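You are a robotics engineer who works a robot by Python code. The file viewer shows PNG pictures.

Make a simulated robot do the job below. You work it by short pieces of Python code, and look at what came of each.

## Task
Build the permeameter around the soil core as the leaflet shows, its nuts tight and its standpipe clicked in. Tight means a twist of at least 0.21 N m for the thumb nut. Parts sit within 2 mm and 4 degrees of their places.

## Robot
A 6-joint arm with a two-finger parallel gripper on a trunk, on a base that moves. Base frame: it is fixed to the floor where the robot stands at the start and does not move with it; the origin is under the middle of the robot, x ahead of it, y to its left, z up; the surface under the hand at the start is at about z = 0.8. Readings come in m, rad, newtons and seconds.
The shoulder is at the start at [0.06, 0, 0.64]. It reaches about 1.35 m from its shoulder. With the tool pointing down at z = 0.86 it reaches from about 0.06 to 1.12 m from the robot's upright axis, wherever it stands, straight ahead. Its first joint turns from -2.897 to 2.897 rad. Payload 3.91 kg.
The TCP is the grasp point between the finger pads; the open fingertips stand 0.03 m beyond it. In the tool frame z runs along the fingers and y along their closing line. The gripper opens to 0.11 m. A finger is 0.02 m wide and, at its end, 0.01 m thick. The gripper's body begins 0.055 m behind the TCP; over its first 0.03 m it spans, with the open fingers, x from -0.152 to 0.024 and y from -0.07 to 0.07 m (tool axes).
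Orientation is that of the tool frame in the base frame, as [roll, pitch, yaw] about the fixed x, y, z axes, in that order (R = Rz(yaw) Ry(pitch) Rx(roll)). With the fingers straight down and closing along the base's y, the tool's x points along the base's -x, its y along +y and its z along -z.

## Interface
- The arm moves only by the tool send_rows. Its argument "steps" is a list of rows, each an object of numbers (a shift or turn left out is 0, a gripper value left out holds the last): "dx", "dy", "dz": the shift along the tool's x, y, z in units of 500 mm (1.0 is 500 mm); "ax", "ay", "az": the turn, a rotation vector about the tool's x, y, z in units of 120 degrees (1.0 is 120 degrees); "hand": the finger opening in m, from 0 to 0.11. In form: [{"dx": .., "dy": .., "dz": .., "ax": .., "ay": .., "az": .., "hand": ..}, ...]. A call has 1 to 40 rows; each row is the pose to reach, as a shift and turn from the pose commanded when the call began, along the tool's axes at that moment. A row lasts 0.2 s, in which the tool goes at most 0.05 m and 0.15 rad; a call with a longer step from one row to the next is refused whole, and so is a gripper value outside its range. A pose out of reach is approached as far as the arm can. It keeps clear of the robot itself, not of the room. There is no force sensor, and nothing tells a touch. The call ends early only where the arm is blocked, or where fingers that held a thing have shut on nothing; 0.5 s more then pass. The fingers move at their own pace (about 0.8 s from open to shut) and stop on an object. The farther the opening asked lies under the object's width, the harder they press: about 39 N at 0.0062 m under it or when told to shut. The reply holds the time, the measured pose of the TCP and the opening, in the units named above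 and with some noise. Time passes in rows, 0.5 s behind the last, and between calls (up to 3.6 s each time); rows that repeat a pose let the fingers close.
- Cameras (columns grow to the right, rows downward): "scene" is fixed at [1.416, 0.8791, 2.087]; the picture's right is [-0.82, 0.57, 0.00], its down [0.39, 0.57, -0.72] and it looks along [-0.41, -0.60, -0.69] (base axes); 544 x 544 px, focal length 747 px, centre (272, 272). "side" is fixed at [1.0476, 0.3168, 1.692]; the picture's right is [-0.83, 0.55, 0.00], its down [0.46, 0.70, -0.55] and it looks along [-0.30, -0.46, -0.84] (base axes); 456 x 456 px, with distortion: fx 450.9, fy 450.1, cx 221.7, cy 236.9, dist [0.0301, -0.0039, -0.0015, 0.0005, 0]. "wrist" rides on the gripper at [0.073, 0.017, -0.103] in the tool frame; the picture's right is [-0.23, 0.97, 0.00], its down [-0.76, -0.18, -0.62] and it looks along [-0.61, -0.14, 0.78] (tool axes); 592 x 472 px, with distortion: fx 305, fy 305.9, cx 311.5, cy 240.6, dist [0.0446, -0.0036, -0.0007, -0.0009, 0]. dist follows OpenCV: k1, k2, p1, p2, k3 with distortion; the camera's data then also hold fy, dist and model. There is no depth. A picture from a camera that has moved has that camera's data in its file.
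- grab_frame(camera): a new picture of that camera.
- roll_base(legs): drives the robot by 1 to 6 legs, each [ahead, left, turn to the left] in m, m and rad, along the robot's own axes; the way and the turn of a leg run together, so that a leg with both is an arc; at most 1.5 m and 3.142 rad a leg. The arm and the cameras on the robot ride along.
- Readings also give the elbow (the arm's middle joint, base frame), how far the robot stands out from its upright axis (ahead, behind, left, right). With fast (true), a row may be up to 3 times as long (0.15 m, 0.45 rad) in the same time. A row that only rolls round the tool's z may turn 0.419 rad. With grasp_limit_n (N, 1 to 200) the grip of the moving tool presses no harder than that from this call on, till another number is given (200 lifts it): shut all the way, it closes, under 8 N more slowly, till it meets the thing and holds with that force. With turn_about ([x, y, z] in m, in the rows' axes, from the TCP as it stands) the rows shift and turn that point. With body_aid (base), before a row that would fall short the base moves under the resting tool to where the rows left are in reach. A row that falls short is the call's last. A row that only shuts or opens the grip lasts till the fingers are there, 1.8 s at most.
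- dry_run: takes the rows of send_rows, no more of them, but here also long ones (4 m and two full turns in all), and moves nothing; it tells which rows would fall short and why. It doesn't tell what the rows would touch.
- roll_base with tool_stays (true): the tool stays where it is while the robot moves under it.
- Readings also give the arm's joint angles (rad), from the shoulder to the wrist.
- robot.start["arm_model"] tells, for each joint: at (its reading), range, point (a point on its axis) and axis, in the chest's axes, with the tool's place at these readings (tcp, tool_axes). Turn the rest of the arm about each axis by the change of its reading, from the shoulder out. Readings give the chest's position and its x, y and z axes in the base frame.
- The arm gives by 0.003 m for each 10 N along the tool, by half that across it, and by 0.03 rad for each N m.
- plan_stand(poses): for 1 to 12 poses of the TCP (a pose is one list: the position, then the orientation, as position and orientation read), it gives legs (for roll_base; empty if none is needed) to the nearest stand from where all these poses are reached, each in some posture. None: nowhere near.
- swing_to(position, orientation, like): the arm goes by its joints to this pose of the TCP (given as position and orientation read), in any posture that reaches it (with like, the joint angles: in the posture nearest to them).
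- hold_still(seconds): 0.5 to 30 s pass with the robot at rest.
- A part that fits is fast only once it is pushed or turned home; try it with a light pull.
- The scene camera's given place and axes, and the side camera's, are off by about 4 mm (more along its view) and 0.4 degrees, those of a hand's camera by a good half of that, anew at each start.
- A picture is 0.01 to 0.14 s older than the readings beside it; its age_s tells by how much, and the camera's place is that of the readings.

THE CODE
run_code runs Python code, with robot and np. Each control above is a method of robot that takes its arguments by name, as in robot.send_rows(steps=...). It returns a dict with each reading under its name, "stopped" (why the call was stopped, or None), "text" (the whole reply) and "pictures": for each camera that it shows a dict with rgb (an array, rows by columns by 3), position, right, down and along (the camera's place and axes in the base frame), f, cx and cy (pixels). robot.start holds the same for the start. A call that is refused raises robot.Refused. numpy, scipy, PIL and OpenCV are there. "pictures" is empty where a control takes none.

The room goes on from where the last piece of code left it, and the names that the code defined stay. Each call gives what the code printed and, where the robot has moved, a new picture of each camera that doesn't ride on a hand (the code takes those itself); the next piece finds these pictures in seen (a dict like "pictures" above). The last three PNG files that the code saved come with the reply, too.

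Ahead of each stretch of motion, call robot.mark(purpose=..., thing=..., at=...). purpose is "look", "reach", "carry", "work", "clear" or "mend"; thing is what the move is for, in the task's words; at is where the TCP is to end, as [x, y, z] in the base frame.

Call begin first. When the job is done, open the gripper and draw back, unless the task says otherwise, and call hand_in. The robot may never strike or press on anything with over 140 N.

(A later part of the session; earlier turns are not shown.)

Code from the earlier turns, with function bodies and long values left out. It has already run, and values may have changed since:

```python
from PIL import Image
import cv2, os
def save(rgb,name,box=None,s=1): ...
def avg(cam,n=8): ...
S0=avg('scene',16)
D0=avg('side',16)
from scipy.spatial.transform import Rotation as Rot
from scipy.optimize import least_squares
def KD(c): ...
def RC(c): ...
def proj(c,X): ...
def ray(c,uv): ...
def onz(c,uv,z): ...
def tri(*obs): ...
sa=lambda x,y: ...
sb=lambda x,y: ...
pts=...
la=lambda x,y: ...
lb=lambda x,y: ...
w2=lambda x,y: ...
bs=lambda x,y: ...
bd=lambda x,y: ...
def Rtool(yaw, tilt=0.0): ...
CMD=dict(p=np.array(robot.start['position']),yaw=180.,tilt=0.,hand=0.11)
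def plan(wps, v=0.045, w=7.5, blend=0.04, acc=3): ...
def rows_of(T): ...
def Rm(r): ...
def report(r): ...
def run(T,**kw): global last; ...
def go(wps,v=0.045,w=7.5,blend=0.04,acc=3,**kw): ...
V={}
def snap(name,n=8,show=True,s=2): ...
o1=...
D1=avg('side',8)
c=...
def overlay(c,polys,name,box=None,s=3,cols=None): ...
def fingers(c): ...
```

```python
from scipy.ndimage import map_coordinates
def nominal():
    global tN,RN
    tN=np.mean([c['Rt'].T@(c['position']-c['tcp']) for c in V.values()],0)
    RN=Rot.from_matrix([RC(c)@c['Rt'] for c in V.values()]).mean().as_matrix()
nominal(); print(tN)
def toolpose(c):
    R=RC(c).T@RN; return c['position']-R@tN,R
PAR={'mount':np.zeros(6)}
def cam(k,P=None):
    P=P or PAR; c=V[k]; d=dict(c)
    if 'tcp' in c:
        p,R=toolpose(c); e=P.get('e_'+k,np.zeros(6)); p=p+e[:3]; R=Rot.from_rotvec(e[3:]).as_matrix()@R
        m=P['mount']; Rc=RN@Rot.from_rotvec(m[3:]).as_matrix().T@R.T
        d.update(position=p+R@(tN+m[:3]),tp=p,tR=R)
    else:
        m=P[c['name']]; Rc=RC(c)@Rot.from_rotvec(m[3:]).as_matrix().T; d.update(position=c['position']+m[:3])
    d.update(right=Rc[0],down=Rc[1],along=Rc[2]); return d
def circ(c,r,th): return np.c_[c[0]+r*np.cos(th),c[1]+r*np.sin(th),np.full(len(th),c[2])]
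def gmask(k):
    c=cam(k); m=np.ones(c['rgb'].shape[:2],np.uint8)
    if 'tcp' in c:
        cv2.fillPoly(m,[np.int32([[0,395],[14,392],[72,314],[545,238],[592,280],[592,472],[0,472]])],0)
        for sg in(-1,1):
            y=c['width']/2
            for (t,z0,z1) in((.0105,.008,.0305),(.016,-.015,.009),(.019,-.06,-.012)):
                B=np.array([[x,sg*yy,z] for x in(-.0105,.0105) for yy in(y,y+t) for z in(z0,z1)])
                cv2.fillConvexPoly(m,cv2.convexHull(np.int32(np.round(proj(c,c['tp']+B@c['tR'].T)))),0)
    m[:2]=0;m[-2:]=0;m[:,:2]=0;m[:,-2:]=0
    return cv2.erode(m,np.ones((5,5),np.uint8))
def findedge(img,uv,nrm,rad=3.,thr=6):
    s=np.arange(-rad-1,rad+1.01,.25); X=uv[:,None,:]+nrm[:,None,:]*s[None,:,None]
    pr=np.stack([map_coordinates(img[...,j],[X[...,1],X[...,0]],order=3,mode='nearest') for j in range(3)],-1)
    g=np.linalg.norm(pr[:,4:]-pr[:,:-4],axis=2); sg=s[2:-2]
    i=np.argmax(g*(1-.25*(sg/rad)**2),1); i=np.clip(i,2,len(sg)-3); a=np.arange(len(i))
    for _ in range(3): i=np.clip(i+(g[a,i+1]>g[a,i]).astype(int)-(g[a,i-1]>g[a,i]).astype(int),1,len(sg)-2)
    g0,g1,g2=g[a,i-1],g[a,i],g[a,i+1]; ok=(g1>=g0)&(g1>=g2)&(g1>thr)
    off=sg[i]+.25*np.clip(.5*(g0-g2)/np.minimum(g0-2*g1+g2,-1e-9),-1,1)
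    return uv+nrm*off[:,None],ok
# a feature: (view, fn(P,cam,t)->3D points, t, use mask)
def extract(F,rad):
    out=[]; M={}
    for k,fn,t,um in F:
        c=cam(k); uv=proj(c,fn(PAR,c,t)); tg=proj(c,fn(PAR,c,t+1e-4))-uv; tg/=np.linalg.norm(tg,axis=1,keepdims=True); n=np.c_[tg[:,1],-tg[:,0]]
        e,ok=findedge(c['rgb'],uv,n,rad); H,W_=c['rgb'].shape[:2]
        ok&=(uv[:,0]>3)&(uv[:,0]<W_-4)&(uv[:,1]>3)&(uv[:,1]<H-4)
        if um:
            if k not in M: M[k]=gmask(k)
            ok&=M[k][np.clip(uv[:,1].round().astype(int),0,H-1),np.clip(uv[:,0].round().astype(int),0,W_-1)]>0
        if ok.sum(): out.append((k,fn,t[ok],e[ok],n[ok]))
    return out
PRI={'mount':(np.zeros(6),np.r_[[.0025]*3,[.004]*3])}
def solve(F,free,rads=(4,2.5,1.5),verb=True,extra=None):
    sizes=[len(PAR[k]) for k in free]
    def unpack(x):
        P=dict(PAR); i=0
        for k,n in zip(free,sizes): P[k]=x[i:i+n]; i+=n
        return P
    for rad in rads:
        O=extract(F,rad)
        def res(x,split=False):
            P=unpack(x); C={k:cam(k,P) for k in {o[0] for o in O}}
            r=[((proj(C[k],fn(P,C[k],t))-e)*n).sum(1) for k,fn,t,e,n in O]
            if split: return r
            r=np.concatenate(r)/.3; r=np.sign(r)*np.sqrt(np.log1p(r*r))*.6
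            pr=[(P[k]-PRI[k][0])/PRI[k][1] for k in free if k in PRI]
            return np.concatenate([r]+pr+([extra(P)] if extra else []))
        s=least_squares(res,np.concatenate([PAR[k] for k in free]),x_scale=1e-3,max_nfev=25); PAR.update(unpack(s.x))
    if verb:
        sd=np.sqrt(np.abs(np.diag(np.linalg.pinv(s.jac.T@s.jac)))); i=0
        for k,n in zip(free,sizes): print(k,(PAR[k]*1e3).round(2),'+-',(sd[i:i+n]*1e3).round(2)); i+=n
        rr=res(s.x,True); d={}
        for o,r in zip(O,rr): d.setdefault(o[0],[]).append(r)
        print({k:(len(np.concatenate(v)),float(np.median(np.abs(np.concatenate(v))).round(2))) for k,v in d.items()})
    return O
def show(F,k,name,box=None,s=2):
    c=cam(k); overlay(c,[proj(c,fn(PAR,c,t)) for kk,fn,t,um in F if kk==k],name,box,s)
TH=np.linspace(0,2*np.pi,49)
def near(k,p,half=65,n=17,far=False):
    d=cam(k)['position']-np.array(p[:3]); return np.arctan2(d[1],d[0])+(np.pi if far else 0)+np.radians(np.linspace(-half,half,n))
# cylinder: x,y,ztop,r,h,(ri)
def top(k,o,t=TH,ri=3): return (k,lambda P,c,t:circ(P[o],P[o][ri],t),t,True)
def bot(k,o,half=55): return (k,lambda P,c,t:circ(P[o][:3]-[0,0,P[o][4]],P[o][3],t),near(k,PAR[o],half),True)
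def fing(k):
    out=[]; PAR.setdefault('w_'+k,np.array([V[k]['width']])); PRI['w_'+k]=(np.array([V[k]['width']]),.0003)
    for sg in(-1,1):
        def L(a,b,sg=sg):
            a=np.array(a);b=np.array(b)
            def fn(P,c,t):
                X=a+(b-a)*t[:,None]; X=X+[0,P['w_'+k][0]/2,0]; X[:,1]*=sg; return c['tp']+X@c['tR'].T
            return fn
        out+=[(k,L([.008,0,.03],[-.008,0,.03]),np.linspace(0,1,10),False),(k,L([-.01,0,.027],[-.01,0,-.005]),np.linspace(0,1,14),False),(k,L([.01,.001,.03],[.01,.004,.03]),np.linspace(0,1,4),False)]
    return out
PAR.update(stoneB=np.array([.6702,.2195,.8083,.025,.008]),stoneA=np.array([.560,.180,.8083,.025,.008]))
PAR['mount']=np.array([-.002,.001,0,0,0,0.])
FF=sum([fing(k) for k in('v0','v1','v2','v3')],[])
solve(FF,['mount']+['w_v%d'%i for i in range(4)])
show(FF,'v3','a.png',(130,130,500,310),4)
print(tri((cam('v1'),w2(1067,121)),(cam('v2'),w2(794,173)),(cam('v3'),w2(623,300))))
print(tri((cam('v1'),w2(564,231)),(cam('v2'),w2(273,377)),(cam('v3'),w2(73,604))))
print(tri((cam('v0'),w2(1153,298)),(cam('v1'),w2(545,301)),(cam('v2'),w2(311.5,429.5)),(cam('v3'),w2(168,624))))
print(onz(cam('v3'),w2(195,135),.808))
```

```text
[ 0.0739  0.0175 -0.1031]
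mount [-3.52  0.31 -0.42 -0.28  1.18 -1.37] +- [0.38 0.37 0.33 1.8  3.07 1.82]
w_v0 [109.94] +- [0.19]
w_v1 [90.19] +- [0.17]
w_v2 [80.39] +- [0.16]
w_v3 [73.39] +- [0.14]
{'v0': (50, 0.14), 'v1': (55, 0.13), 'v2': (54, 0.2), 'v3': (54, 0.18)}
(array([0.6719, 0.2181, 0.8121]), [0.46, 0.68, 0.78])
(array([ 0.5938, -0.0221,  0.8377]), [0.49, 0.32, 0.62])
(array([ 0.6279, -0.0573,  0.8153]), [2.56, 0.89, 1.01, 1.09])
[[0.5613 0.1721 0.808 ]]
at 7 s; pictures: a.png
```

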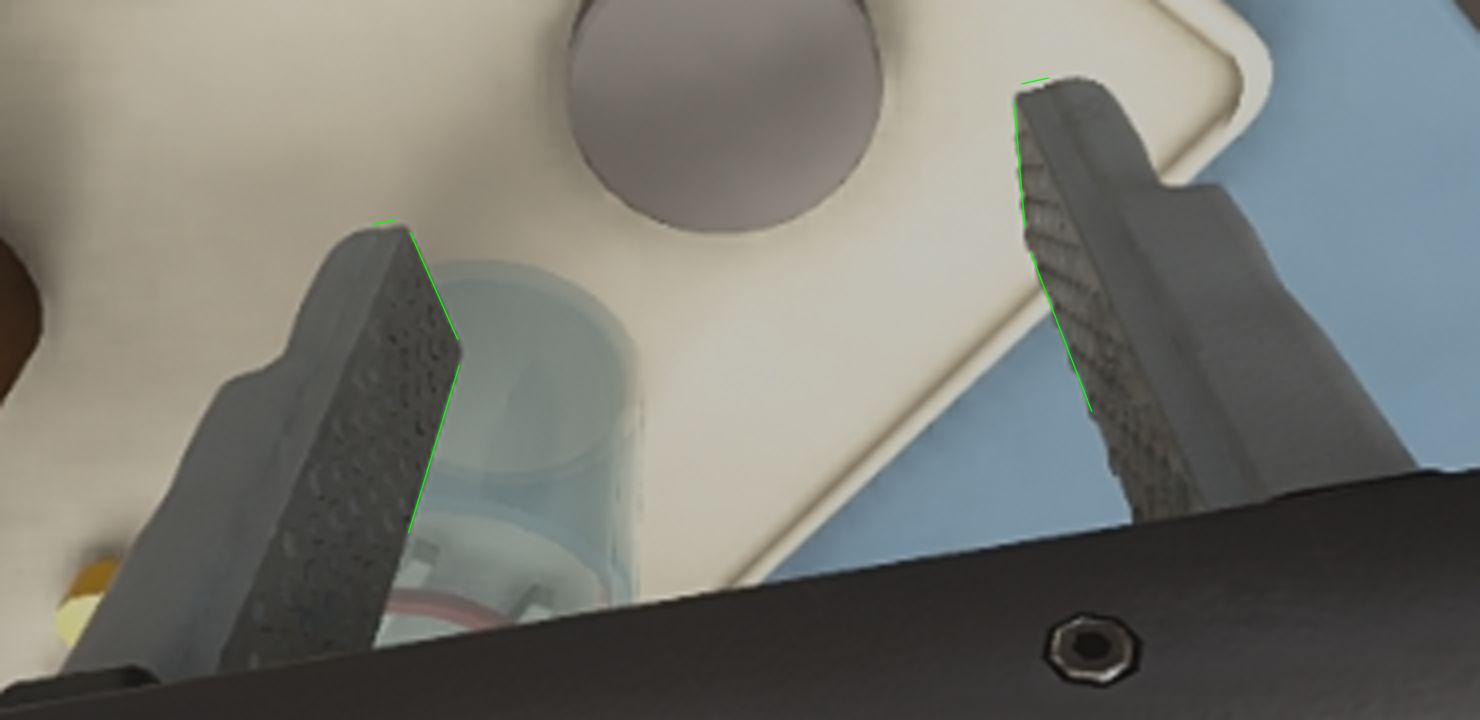

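```python
PAR['fw']=np.array([.0093,.03]); PRI['fw']=(np.array([.01,.03]),np.array([.001,.0004]))
def fing(k):
    out=[]; PAR.setdefault('w_'+k,np.array([V[k]['width']])); PRI['w_'+k]=(np.array([V[k]['width']]),.0003)
    for sg in(-1,1):
        def L(a,b,sg=sg):
            a=np.array(a);b=np.array(b)
            def fn(P,c,t):
                X=a+(b-a)*t[:,None]; X=X*[P['fw'][0]/.01,1,1]+[0,P['w_'+k][0]/2,P['fw'][1]-.03]; X[:,1]*=sg; return c['tp']+X@c['tR'].T
            return fn
        out+=[(k,L([.008,0,.03],[-.008,0,.03]),np.linspace(0,1,6),False),(k,L([-.01,0,.027],[-.01,0,-.005]),np.linspace(0,1,8),False),(k,L([.01,.001,.03],[.01,.003,.03]),np.linspace(0,1,3),False)]
    return out
PAR['mount']=np.array([-.0027,.0003,0,0,0,0.])
FF=sum([fing(k) for k in('v0','v1','v2','v3')],[])
solve(FF,['mount','fw']+['w_v%d'%i for i in range(4)])
def T2(**o): return tri(*[(cam(k),w2(*uv)) for k,uv in o.items()])[0]
PAR['stoneB']=np.r_[T2(v1=(1067,121),v2=(794,173),v3=(623,300)),.025,.008]
PAR['stoneA']=np.r_[onz(cam('v3'),w2(195,135),PAR['stoneB'][2])[0],.025,.008]
PAR['core']=np.r_[T2(v1=(765,121),v2=(407,251)),.024,.05]
PAR['tube']=np.r_[T2(v1=(937,264),v2=(660,361)),.03,.06,.026]
PAR['port']=np.r_[T2(v1=(564,231),v2=(273,377),v3=(73,604)),.011,.02,.005]
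PAR['lugA']=np.r_[T2(v1=(545,301),v2=(311.5,429.5)),.013,.01,.005]
PAR['lugB']=np.r_[T2(v1=(494,137),v2=(177,293)),.013,.01,.005]
PAR['lugC']=np.r_[T2(v1=(659,196),v2=(375,319)),.013,.01,.005]
PAR['nut2']=np.r_[T2(v1=(706,286),v2=(468,394)),.013,.01,.004]
def far(k,o,half=100,n=25,ri=3): return top(k,o,near(k,PAR[o],half,n,True),ri)
T16=np.linspace(0,2*np.pi,17)
def F1():
    F=[]
    for k in('v1','v2','v3'):
        F+=[top(k,'stoneB'),bot(k,'stoneB'),far(k,'core',80),top(k,'port',T16),top(k,'port',T16,5),top(k,'lugA',T16,5)]
    F+=[top('v3','stoneA'),bot('v3','stoneA'),far('v2','stoneA'),bot('v2','core'),bot('v3','core'),bot('v3','tube')]
    for k in('v1','v2'): F+=[top(k,'lugB',T16,5),top(k,'lugC',T16,5),top(k,'nut2',T16,5),far(k,'nut2',80,9),far(k,'tube',80),bot(k,'tube'),top(k,'tube',near(k,PAR['tube'],50),5)]
    return F
F=F1()
for k,n in zip(('v1','v2','v3'),'abc'): show(F+FF,k,n+'.png',(0,0,592,330),2.5)
```

```text
mount [-2.92  0.35 -0.23  0.24 -0.49 -1.61] +- [0.43 0.39 0.53 2.14 3.34 1.56]
fw [ 9.53 30.01] +- [0.06 0.4 ]
w_v0 [109.91] +- [0.2]
w_v1 [90.1] +- [0.18]
w_v2 [80.35] +- [0.17]
w_v3 [73.29] +- [0.16]
{'v0': (33, 0.13), 'v1': (32, 0.14), 'v2': (34, 0.17), 'v3': (34, 0.16)}
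at 7 s; pictures: a.png, b.png, c.png
```

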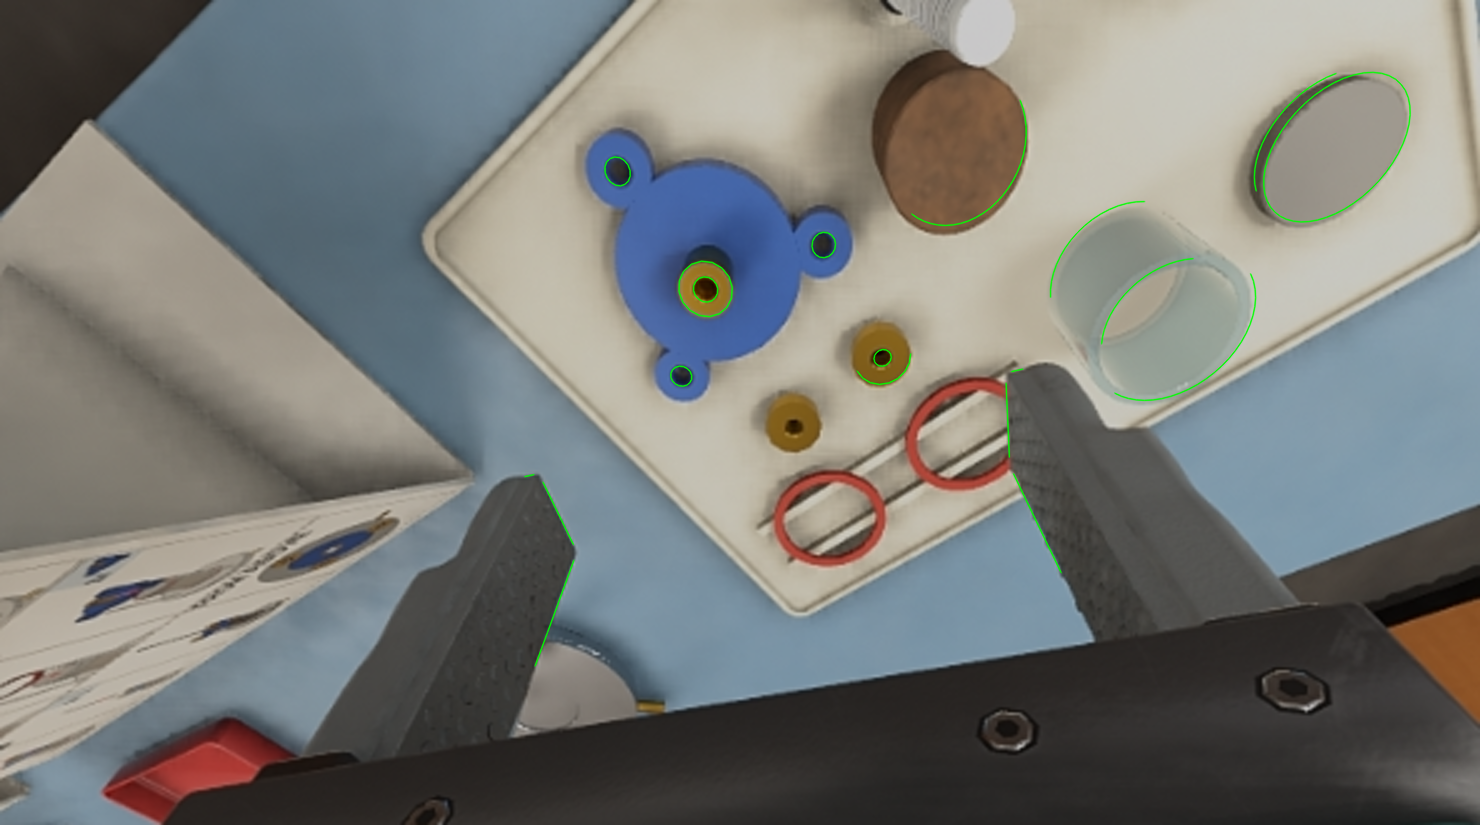

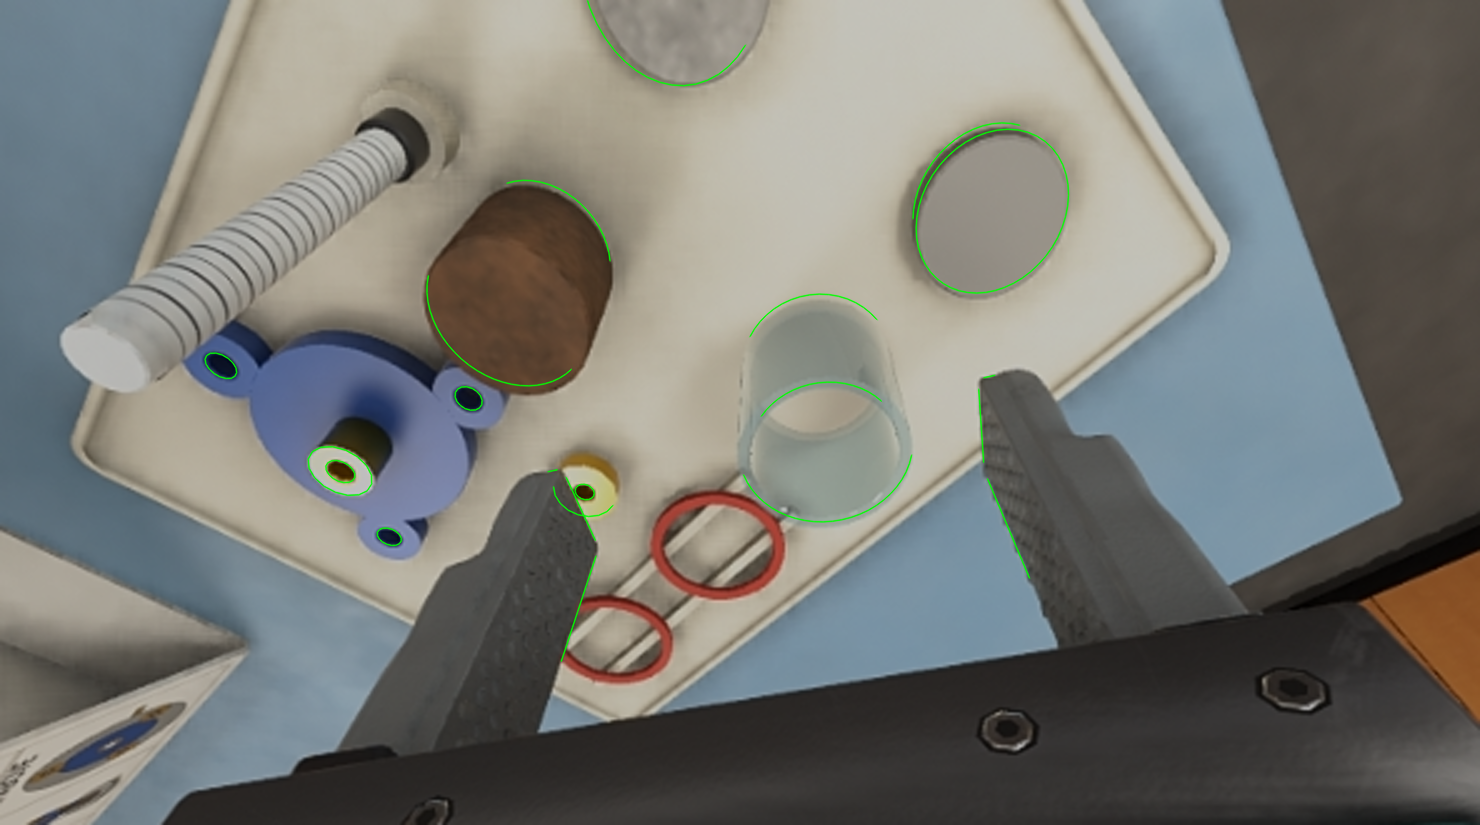

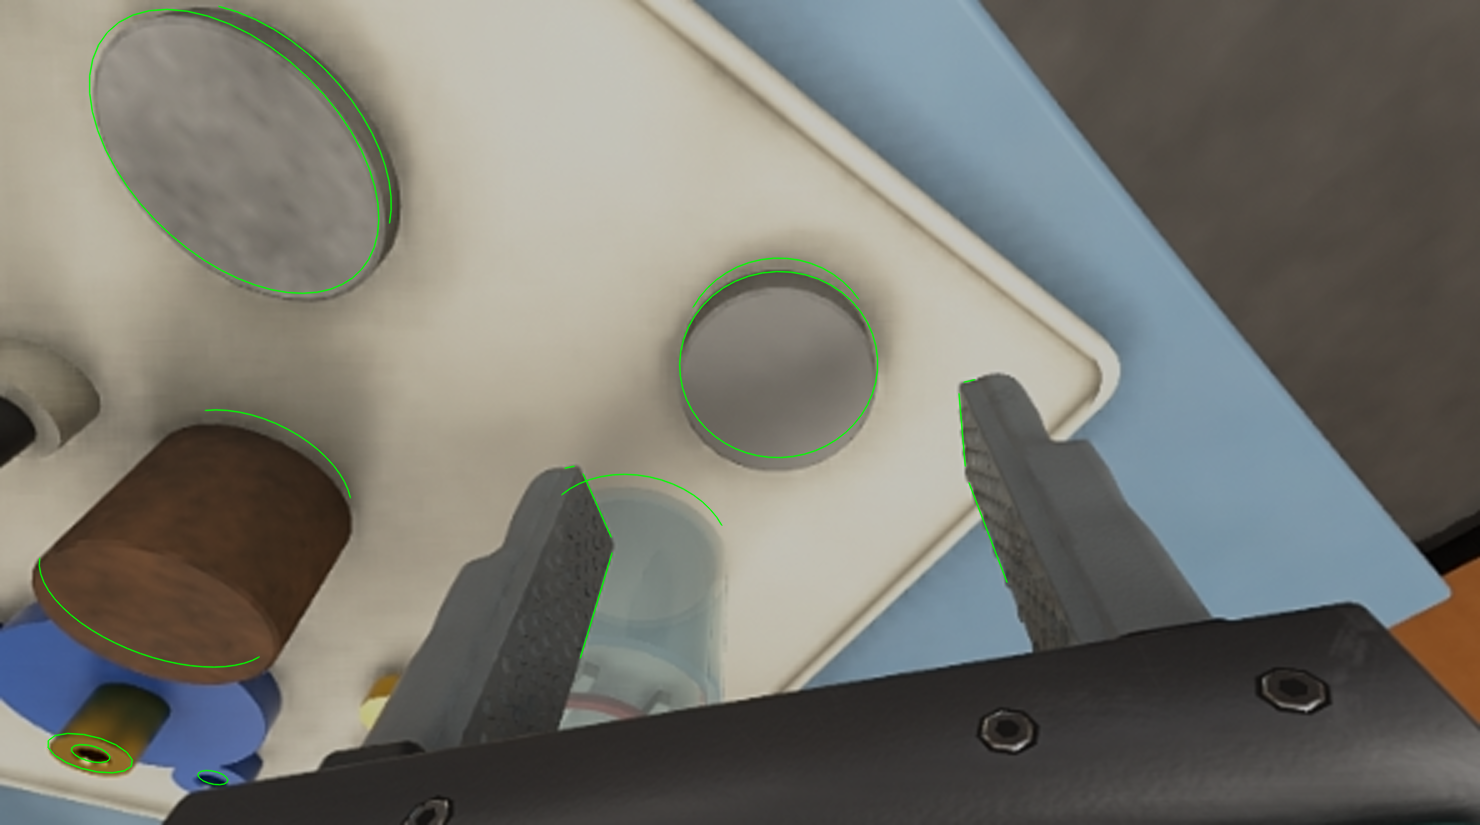

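```python
Fs=[far(k,o,85) for k in('v1','v2','v3') for o in('stoneB','core')]+[far(k,'stoneA',85) for k in('v2','v3')]
for o in('stoneA','stoneB','core'): PRI[o]=(PAR[o].copy(),.01)
solve(Fs,['stoneA','stoneB','core'],(6,4,2))
PAR['tube'][4]=.056; PAR['core'][4]=.048
F=F1()
for k in V: PAR['e_'+k]=np.zeros(6); PRI['e_'+k]=(np.zeros(6),np.r_[[.0003]*3,[.001]*3])
objs=['stoneA','stoneB','core','tube','port','lugA','lugB','lugC','nut2']
solve(F+FF,['mount','fw']+objs+['e_v1','e_v2','e_v3'],(3,2,1.5))
for k,n in zip(('v2','v3'),'bc'): show(F+FF,k,n+'.png',(0,0,592,330),2.5)
```

```text
stoneA [564.12 177.45 818.32  23.95   8.  ] +- [ 0.1   0.2   0.37  0.12 10.  ]
stoneB [673.83 217.14 811.32  25.29   8.  ] +- [ 0.22  0.16  0.57  0.19 10.  ]
core [591.94  82.41 854.34  24.12  50.  ] +- [ 0.09  0.16  0.21  0.13 10.  ]
{'v1': (50, 0.14), 'v2': (65, 0.23), 'v3': (64, 0.31)}
mount [-2.56  0.05 -0.09 -1.6  -3.25 -2.31] +- [0.25 0.25 0.44 1.36 1.96 1.17]
fw [ 9.5  30.02] +- [0.06 0.39]
stoneA [564.37 177.35 816.71  24.69   9.94] +- [0.33 0.34 0.73 0.08 0.23]
stoneB [672.96 216.64 815.28  25.     9.81] +- [0.39 0.3  0.76 0.07 0.23]
core [592.2   82.96 853.72  24.67  48.67] +- [0.33 0.34 0.6  0.11 0.33]
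tube [686.29 136.49 864.04  29.95  59.3   25.89] +- [0.39 0.34 0.79 0.22 0.79 0.2 ]
port [ 5.9444e+02 -2.1560e+01  8.3857e+02  1.1030e+01 -8.5484e+09  4.8800e+00] +- [0.41 0.44 0.67 0.09 0.   0.11]
lugA [ 6.2921e+02 -5.6610e+01  8.1716e+02  1.4818e+10 -6.4355e+09  5.2500e+00] +- [0.54 0.63 0.93 0.   0.   0.13]
lugB [ 5.4605e+02 -3.3990e+01  8.1615e+02  7.6810e+09  1.3483e+10  5.0900e+00] +- [0.47 0.55 0.91 0.   0.   0.12]
lugC [ 6.0777e+02  2.6220e+01  8.1636e+02 -4.7587e+09  4.9278e+09  5.4000e+00] +- [0.44 0.5  0.89 0.   0.   0.11]
nut2 [6.6390e+02 3.0520e+01 8.1849e+02 1.3770e+01 2.1261e+09 4.3200e+00] +- [0.54 0.46 0.97 0.25 0.   0.17]
e_v1 [ 0.05  0.26  0.2   0.6  -0.41  0.8 ] +- [0.26 0.28 0.27 0.87 0.88 0.72]
e_v2 [ 0.19 -0.54  0.   -0.37 -0.19 -0.96] +- [0.22 0.22 0.22 0.83 0.88 0.69]
e_v3 [-0.25  0.28 -0.22  0.23  0.23 -0.08] +- [0.25 0.27 0.25 0.9  0.95 0.73]
{'v1': (282, 0.12), 'v2': (314, 0.14), 'v3': (255, 0.12), 'v0': (33, 0.12)}
at 7 s; pictures: b.png, c.png
```

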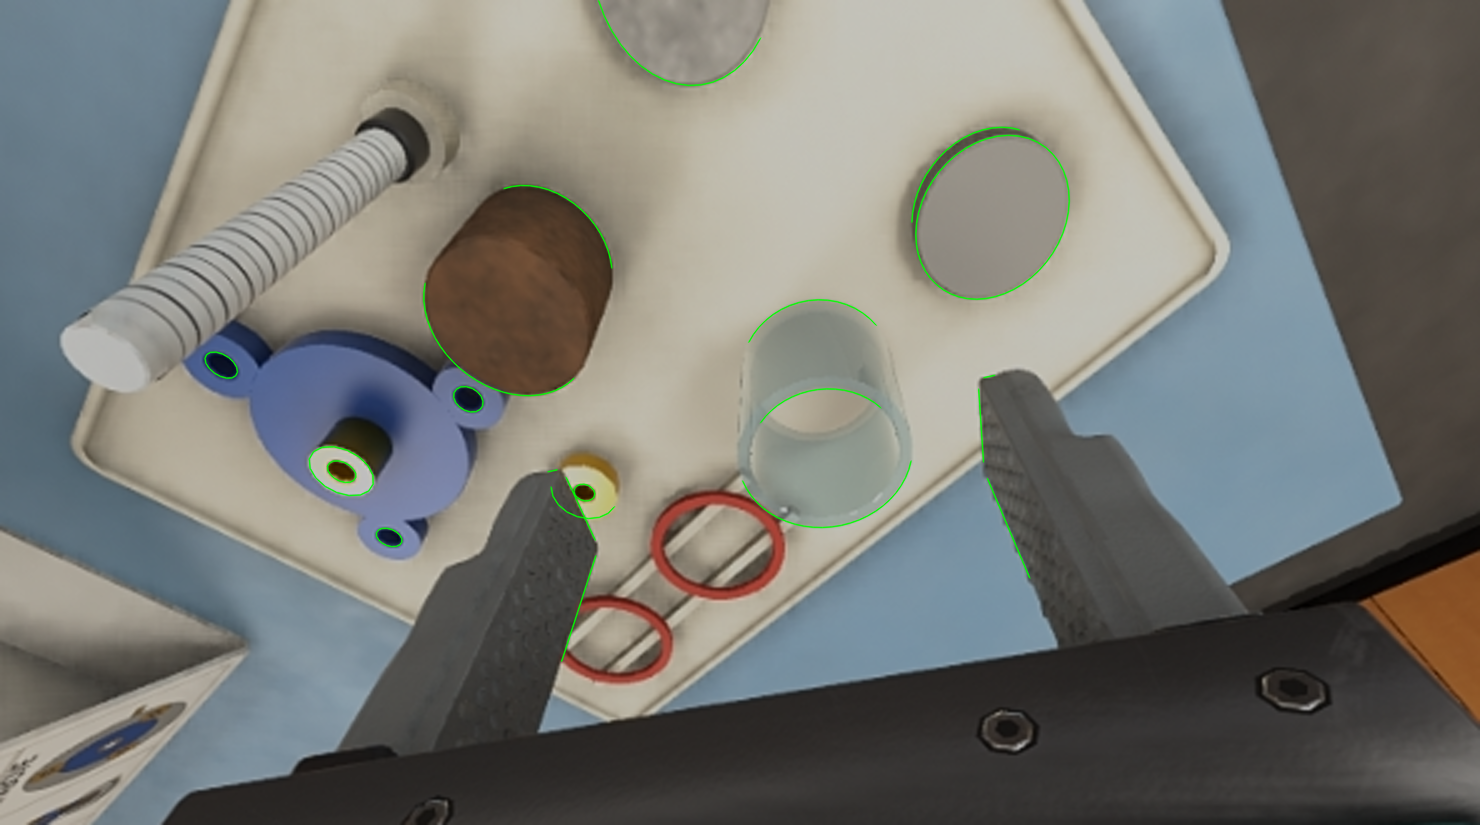

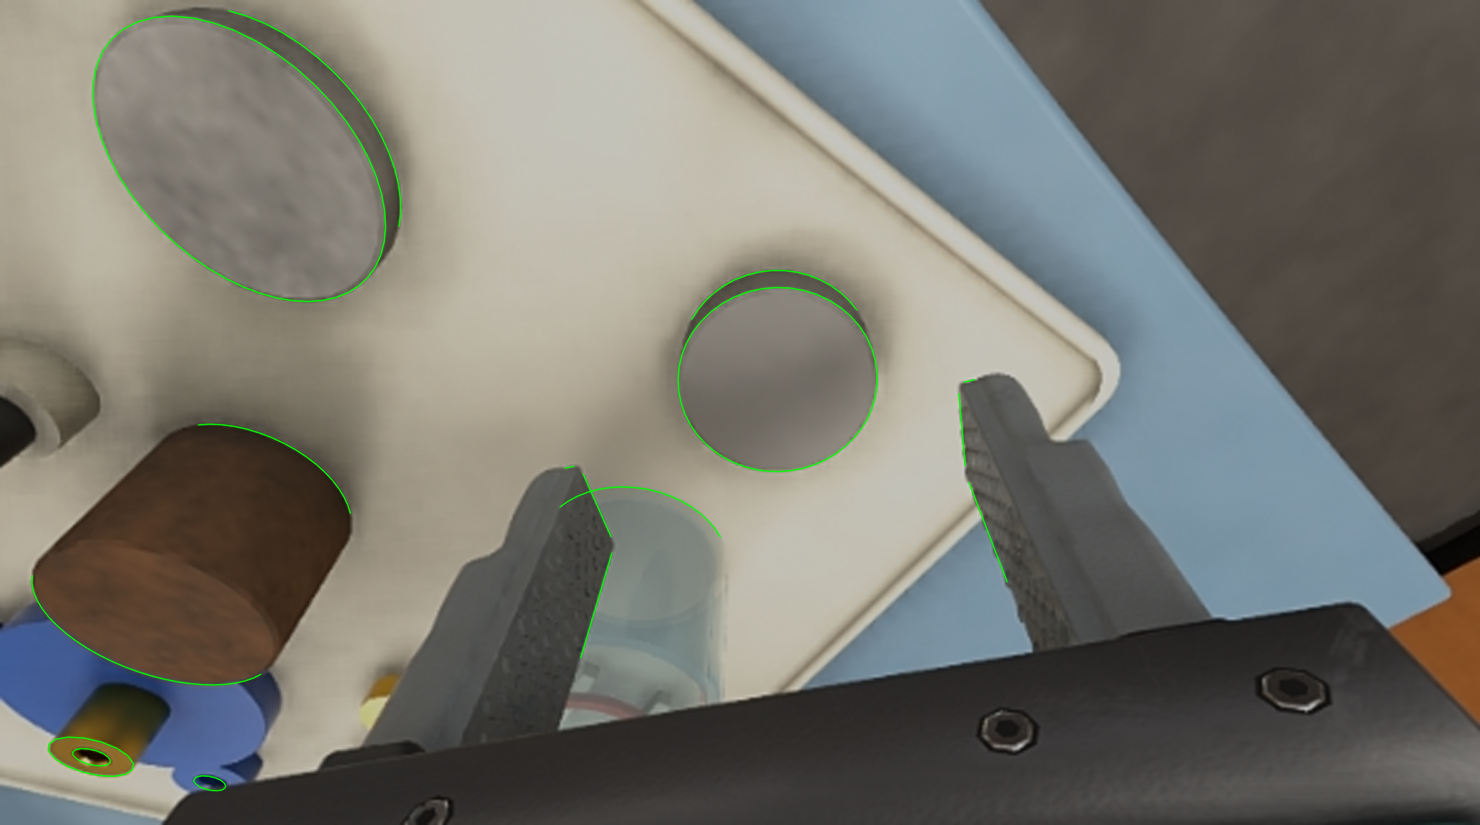

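```python
PAR['port'][4]=.022
for o in('lugA','lugB','lugC'): PAR[o][3:5]=[.013,.011]
PAR['nut2'][4]=.013
_solve=solve
def solve(F,free,rads=(3,2,1.5),verb=True,extra=None):
    for k in free:
        if k not in PRI: PRI[k]=(PAR[k].copy(),.02)
    return _solve(F,free,rads,verb,extra)
def perr(k):
    p,R=toolpose(V[k]); C=V[k]['cmd']; print(k,'cam-derived err mm',((p-C['p'])*1e3).round(2),'rot',Rot.from_matrix(R@Rtool(C['yaw'],C['tilt']).T).as_rotvec().round(4))
for k in V: perr(k)
def tcp_for(tip,yaw,tilt): return np.array(tip,float)-.03*Rtool(yaw,tilt)[:,2]
g=tcp_for(PAR['stoneB'][:3]-[0,0,.0048],147,6); print(g)
robot.mark(purpose='reach',thing='lower porous stone',at=g.tolist())
go([(g+[0,0,.025],),(g,)],v=.025,blend=.015)
snap('v4'); perr('v4')
F+=[top('v4','stoneB'),bot('v4','stoneB')]; FF+=fing('v4')
show(F+FF,'v4','w.png',(0,0,592,330),2.5)
```

```text
v0 cam-derived err mm [-0.92 -0.06 -0.73] rot [ 0.0006  0.0012 -0.0013]
v1 cam-derived err mm [ 0.24 -2.29 -0.09] rot [-0.0006  0.0012 -0.0021]
v2 cam-derived err mm [-0.87  0.43  1.87] rot [-0.005   0.0027  0.0005]
v3 cam-derived err mm [ 0.16 -0.06  0.73] rot [ 0.0019  0.0019 -0.0019]
[0.6703 0.2183 0.8403]
t 8.2 pos [0.6701, 0.221, 0.8404] err mm [-0.2  2.7  0.1] rot err [ 0.001   0.0026 -0.0027] w 0.0729 q [-0.374, 0.112, 0.0, 1.871, -0.093, 1.098, 0.99] stopped None
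v4 cam-derived err mm [-0.64  2.32 -0.01] rot [ 0.0033  0.0025 -0.0021]
at 8 s; pictures: scene, side, w.png
```

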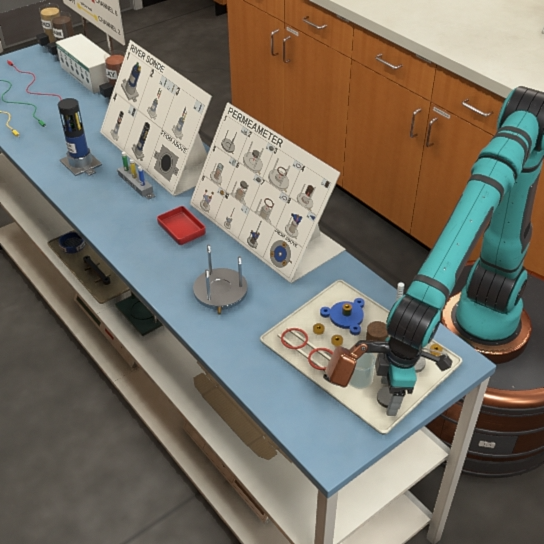

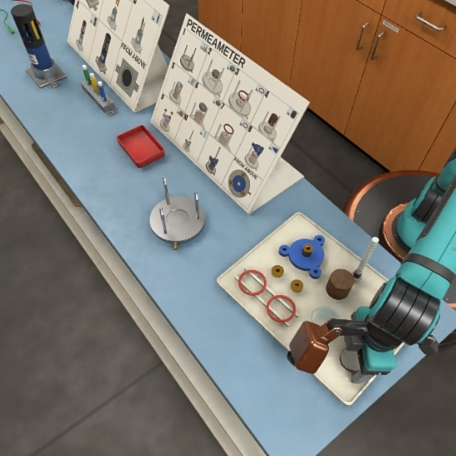

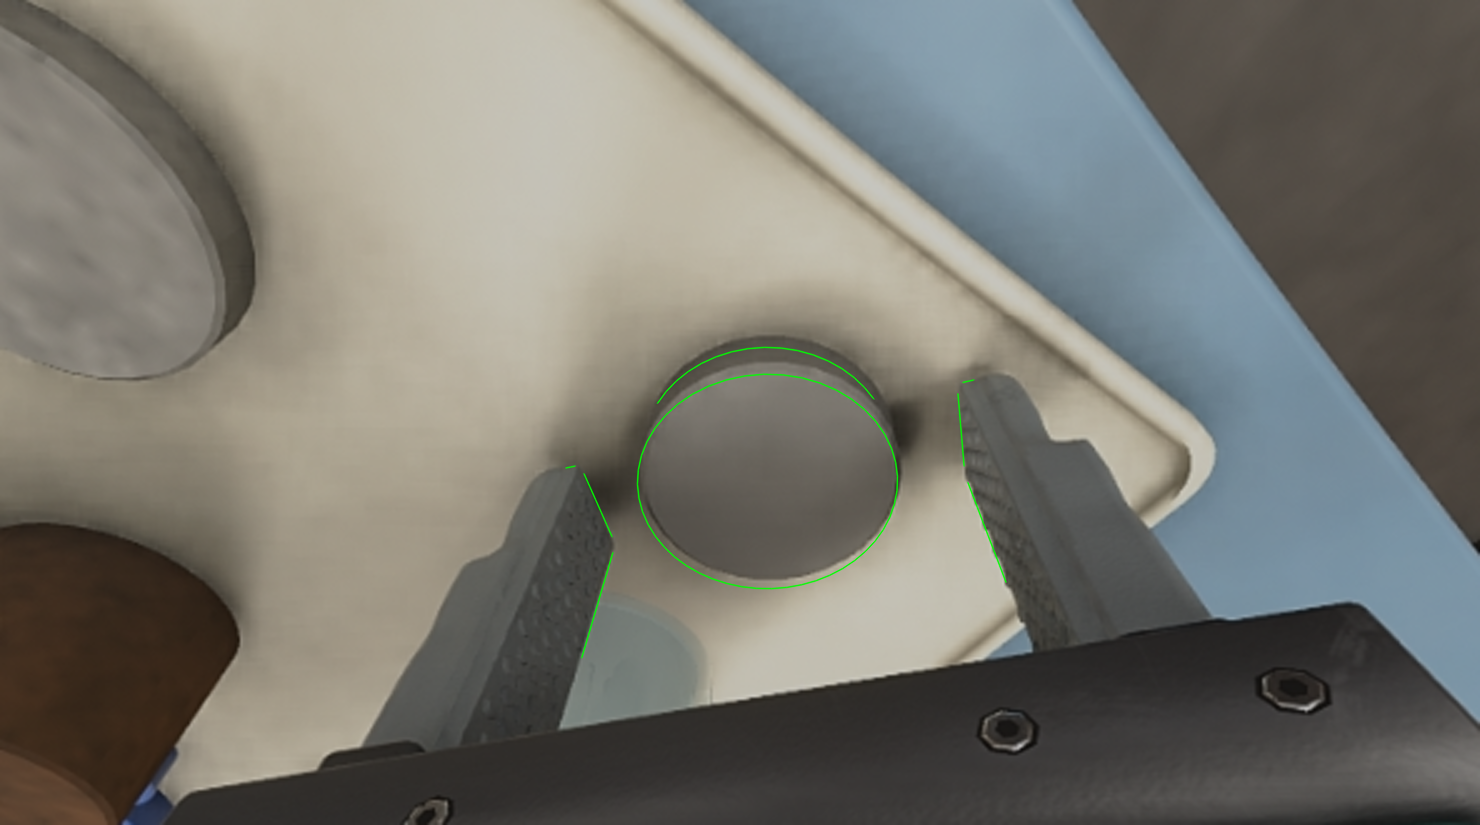

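```python
for i in range(4):
    c=robot.grab_frame(camera='wrist')['pictures']['wrist']; print(c['position'],c['age_s'],cv2.phaseCorrelate(c['rgb'][100:250,250:370].mean(2),V['v4']['rgb'][100:250,250:370].mean(2)))
print(V['v4']['position'])
def addview(k,e=None):
    PAR['e_'+k]=np.zeros(6) if e is None else np.array(e,float); PRI['e_'+k]=(np.zeros(6),np.r_[[.0008]*3,[.002]*3])
for k in V: addview(k,PAR.get('e_'+k))
F4=[far('v4','stoneB',80),bot('v4','core'),far('v4','stoneA',80)]
solve(F4,['e_v4'],(6,4,2))
F=F1()+[top('v4','stoneB'),bot('v4','stoneB'),bot('v4','core'),bot('v4','stoneA'),far('v4','stoneA',80),bot('v4','tube')]
solve(F+FF,['mount','fw']+objs+['e_v1','e_v2','e_v3','e_v4'],(3,2,1.5))
show(F+FF,'v4','w.png',(0,0,592,330),2.5)
c=cam('v4'); print('stone in tool',c['tR'].T@(PAR['stoneB'][:3]-c['tp']))
```

```text
[0.6089 0.2811 0.9355] 0.04 ((0.0025921161029742734, 0.0006970206380145783), 0.989197935992271)
[0.6089 0.2811 0.9355] 0.04 ((-0.007947208290410401, -0.001022085807193207), 0.9820640303303224)
[0.6089 0.2811 0.9355] 0.04 ((0.0022768633381176073, 0.02358637196702773), 0.9853319927159814)
[0.6089 0.2811 0.9355] 0.04 ((-0.0008967467137352969, 0.0003872500183348393), 0.9871584191859017)
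[0.6089 0.2811 0.9355]
e_v4 [ 0.66 -1.44  1.16 -0.82  1.16  1.26] +- [0.18 0.17 0.23 1.56 1.62 1.36]
{'v4': (50, 0.09)}
mount [-2.98  0.05 -0.28 -1.56  0.01 -2.45] +- [0.27 0.28 0.44 1.51 2.11 1.27]
fw [ 9.51 30.02] +- [0.06 0.39]
stoneA [563.86 177.68 815.45  24.79  10.08] +- [0.48 0.49 0.96 0.1  0.2 ]
stoneB [672.75 217.26 814.28  25.05   9.96] +- [0.57 0.46 0.96 0.1  0.17]
core [591.88  83.15 852.61  24.8   48.66] +- [0.48 0.59 0.85 0.12 0.34]
tube [686.16 136.86 863.14  29.98  59.88  25.87] +- [0.59 0.51 0.94 0.22 0.75 0.21]
port [594.15 -21.8  837.19  11.06  22.     4.88] +- [ 0.56  0.84  0.95  0.1  20.    0.11]
lugA [629.07 -57.11 815.26  13.    11.     5.27] +- [ 0.69  1.03  1.22 20.   20.    0.13]
lugB [545.49 -34.35 814.64  13.    11.     5.13] +- [ 0.61  0.94  1.19 20.   20.    0.13]
lugC [607.47  26.18 814.91  13.    11.     5.41] +- [ 0.57  0.78  1.14 20.   20.    0.11]
nut2 [663.8   30.52 816.96  13.82  13.     4.33] +- [ 0.7   0.74  1.2   0.25 20.    0.18]
e_v1 [-0.07  0.27  0.52  0.3  -0.63  0.6 ] +- [0.57 0.66 0.63 1.51 1.62 1.18]
e_v2 [ 0.27 -0.45 -0.25  1.03  0.37 -1.06] +- [0.47 0.46 0.47 1.46 1.62 1.14]
e_v3 [-0.48  0.98 -0.83 -0.04 -0.31 -0.39] +- [0.46 0.49 0.47 1.44 1.61 1.15]
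e_v4 [ 0.26 -0.82  0.52  0.21  0.17  0.92] +- [0.47 0.5  0.53 1.6  1.68 1.28]
{'v1': (283, 0.12), 'v2': (314, 0.15), 'v3': (255, 0.12), 'v4': (143, 0.15), 'v0': (33, 0.14)}
stone in tool [-0.0011 -0.0007  0.0268]
at 8 s; pictures: w.png
```

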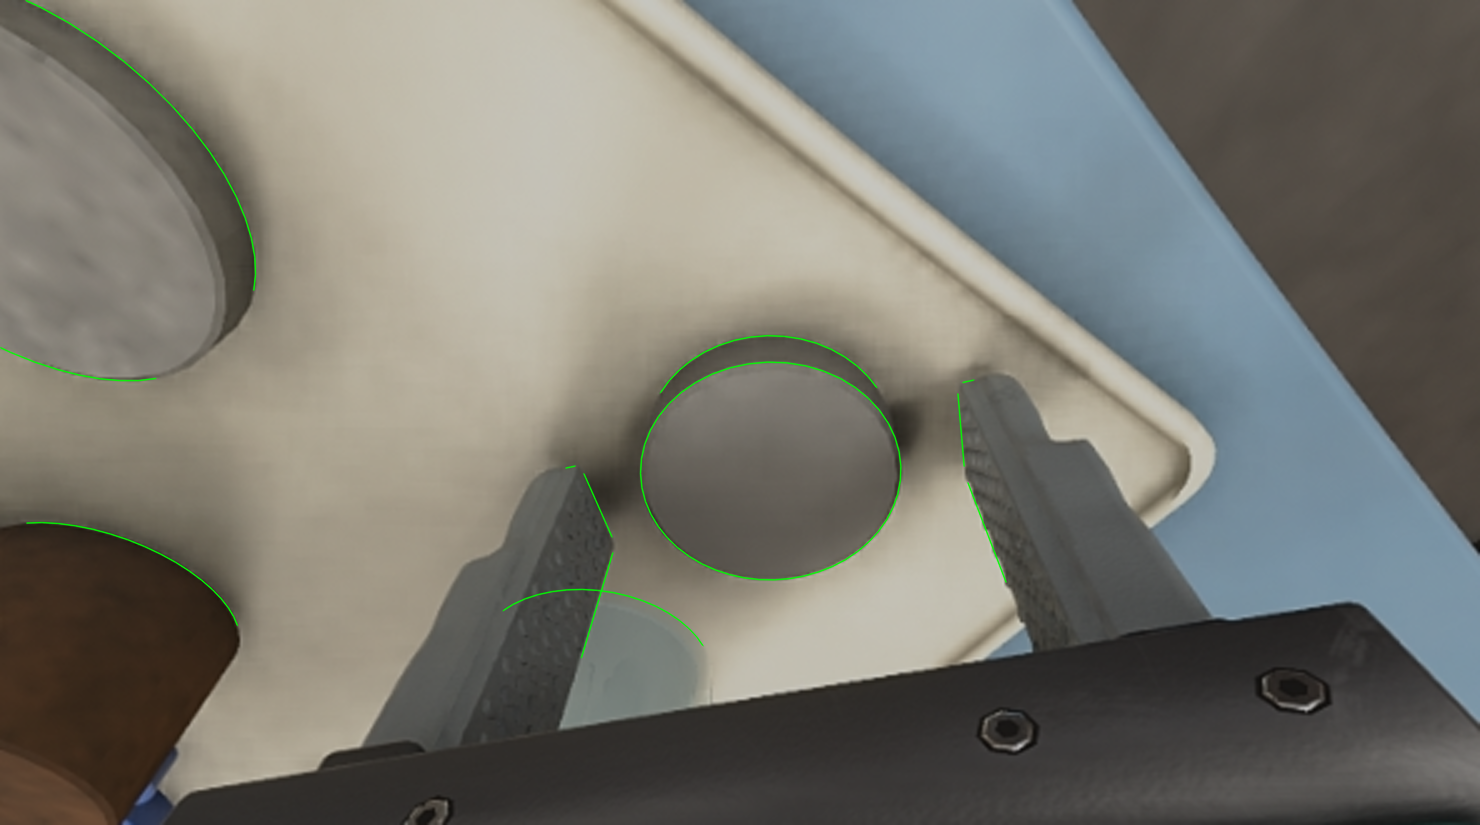

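```python
def grip(h,n=1,dp=(0,0,0),**kw):
    return run(np.array([np.r_[CMD['p']+dp,CMD['yaw'],CMD['tilt'],h]]*n),**kw)
def closeon(dp,f,pre=None):
    q=np.r_[CMD['p']+dp,CMD['yaw'],CMD['tilt'],CMD['hand'] if pre is None else pre]; q2=q.copy(); q2[5]=0
    return run(np.array([q,q2]),grasp_limit_n=f)
closeon([0.0002,-.0008,-.0016],20,.062)
snap('v5')
def held(k,o,init,parts,rads=(4,2.5,1.5),fix=None):
    # pose of a held cylinder in the tool frame: top centre (3), lean (2)
    PAR[o]=np.array(init,float); PRI[o]=(np.array(init,float),np.array([.005,.005,.005,.03,.02]) if fix is None else np.array(fix))
    Fh=[]
    for r,dz,a0,a1,n in parts:
        def fn(P,c,t,r=r,dz=dz):
            X=np.c_[r*np.cos(t),r*np.sin(t),np.full(len(t),dz)]@Rot.from_rotvec([P[o][4],P[o][3],0]).as_matrix().T+P[o][:3]
            return c['tp']+X@c['tR'].T
        Fh.append((k,fn,np.radians(np.linspace(a0,a1,n)),True))
    solve(Fh,[o],rads); return Fh
STONE=[(.025,0,0,360,61),(.025,.010,-45,65,20)]
Fh=held('v5','hs',[0,0,.025,.105,0],STONE)
show(Fh,'v5','w.png',(180,100,450,300),5)
```

```text
t 9.7 pos [0.669, 0.2173, 0.8405] err mm [-1.5 -0.2  1.8] rot err [-0.0007  0.0073 -0.0021] w 0.0485 q [-0.372, 0.113, 0.0, 1.871, -0.094, 1.101, 0.99] stopped None
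hs [ -0.43  -0.26  25.24 102.75   1.3 ] +- [0.14 0.07 0.33 5.79 6.09]
{'v5': (64, 0.09)}
at 10 s; pictures: scene, side, w.png
```

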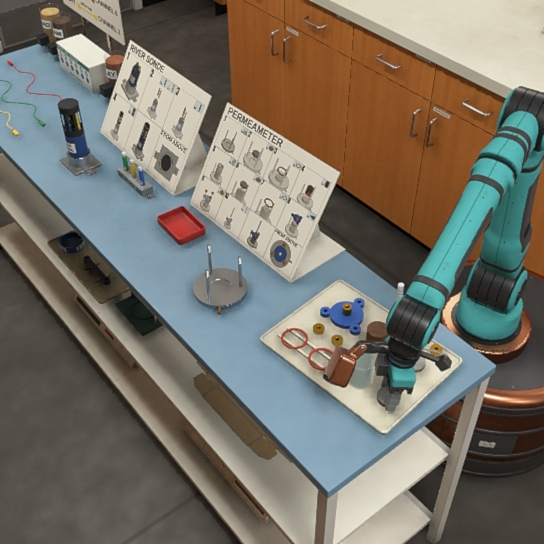

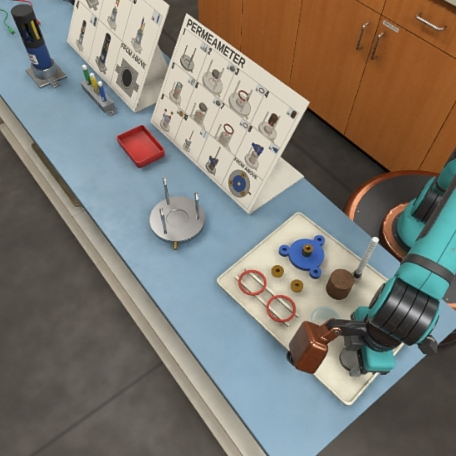

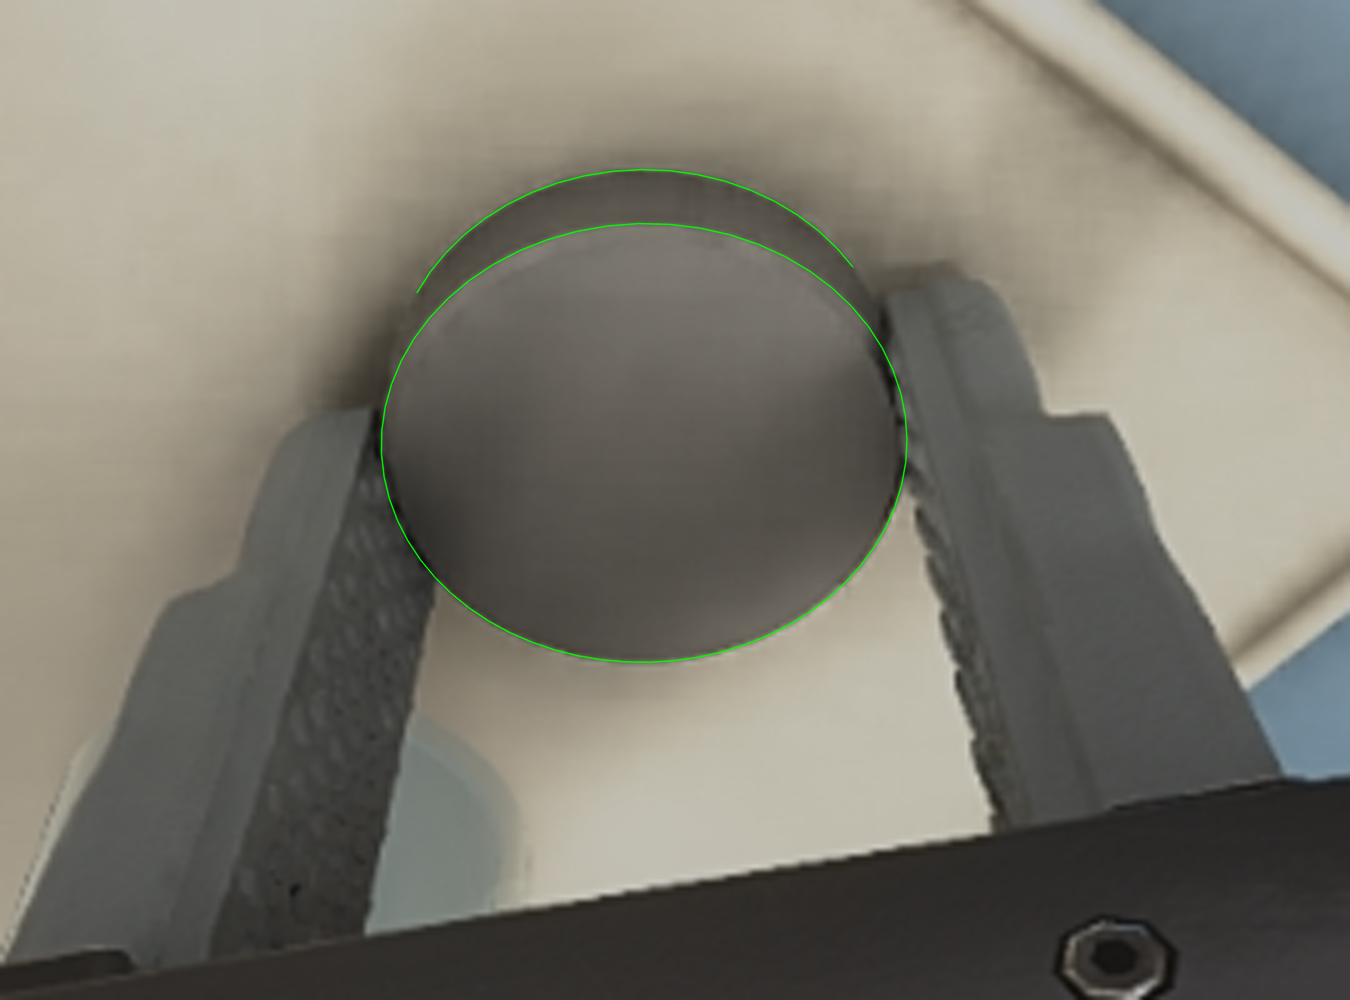

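```python
robot.mark(purpose='carry',thing='lower porous stone',at=[0.785,-0.265,0.845])
p=CMD['p']
go([(p+[0,0,.10],),([0.775,-0.19,0.995],)],blend=.04)
snap('v6'); perr('v6')
Fh=held('v6','hs',PAR['hs'],STONE)
```

```text
t 13.1 pos [0.7733, -0.1899, 0.9962] err mm [-1.7  0.1  1.2] rot err [-0.0021  0.0034 -0.    ] w 0.0256 q [0.251, 0.202, 0.0, 1.466, -0.035, 1.37, 0.33] stopped stopped in row 14: the held thing left the tool; the commanded pose is now the measured one
time_s: 13.1
position: [0.7733, -0.1899, 0.9962]
orientation: [-3.138, 0.103, 2.566]
width: 0.0256
joint angles: [0.251, 0.202, 0.0, 1.466, -0.035, 1.37, 0.33]
elbow: [0.2228, -0.0416, 1.2118]
joints allow a turn about the tool's z of: [2.618, -3.316]
robot x, y, heading: [0.0024, -0.0001, 0.001]
stands out: [0.928, 0.305, 0.305, 0.305]
chest position: [0.0616, -0.0011, 0.6392]
chest axes: [[1.0, -0.0001, -0.0039], [0.0001, 1.0, 0.0007], [0.0039, -0.0007, 1.0]]
stopped in row 14: the held thing left the tool; the commanded pose is now the measured one
Traceback (most recent call last):
  File "code17", line 4, in <module>
    go([(p+[0,0,.10],),([0.775,-0.19,0.995],)],blend=.04)
    ~~^^^^^^^^^^^^^^^^^^^^^^^^^^^^^^^^^^^^^^^^^^^^^^^^^^^
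  File "code6", line 51, in go
    def go(wps,v=0.045,w=7.5,blend=0.04,acc=3,**kw): return run(plan(wps,v,w,blend,acc),**kw)
                                                            ~~~^^^^^^^^^^^^^^^^^^^^^^^^^^^^^^
  File "code6", line 49, in run
    if r['stopped']: print(r['text']); raise RuntimeError('stopped')
                                       ^^^^^^^^^^^^^^^^^^^^^^^^^^^^^
RuntimeError: stopped
at 13 s; pictures: scene, side
```

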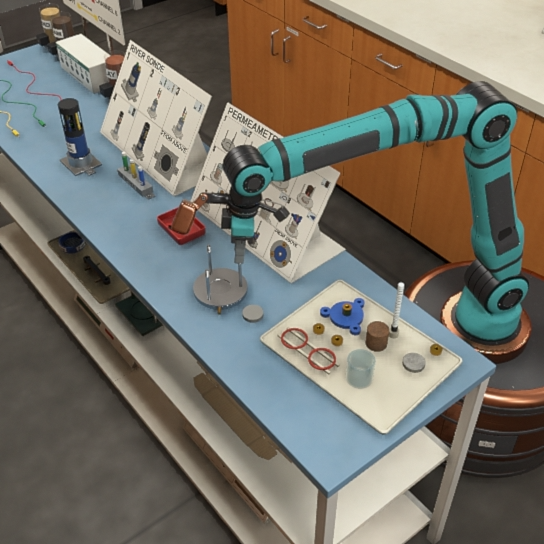

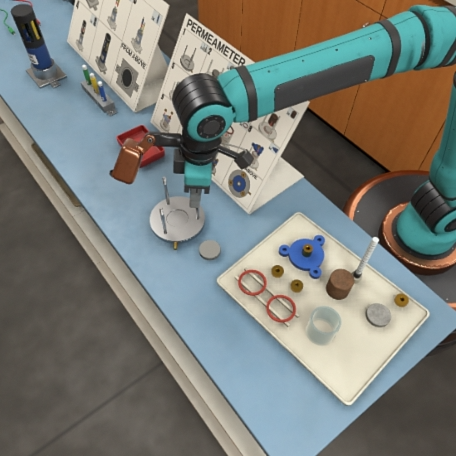

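```python
snap('v6'); perr('v6')
D=avg('side',8); save(D['rgb'],'a.png',(135,165,255,285),8)
print(np.abs(D['rgb'][225:255,145:195]-D1['rgb'][225:255,145:195]).max(),cv2.phaseCorrelate(D['rgb'][225:255,145:195].mean(2),D1['rgb'][225:255,145:195].mean(2)))
```

```text
v6 cam-derived err mm [-1.34 -1.32  1.48] rot [ 0.0032  0.0031 -0.0001]
21.5 ((-0.02950191181963291, -0.005619184005444922), 0.9989335895544872)
at 14 s; pictures: w.png, a.png
```

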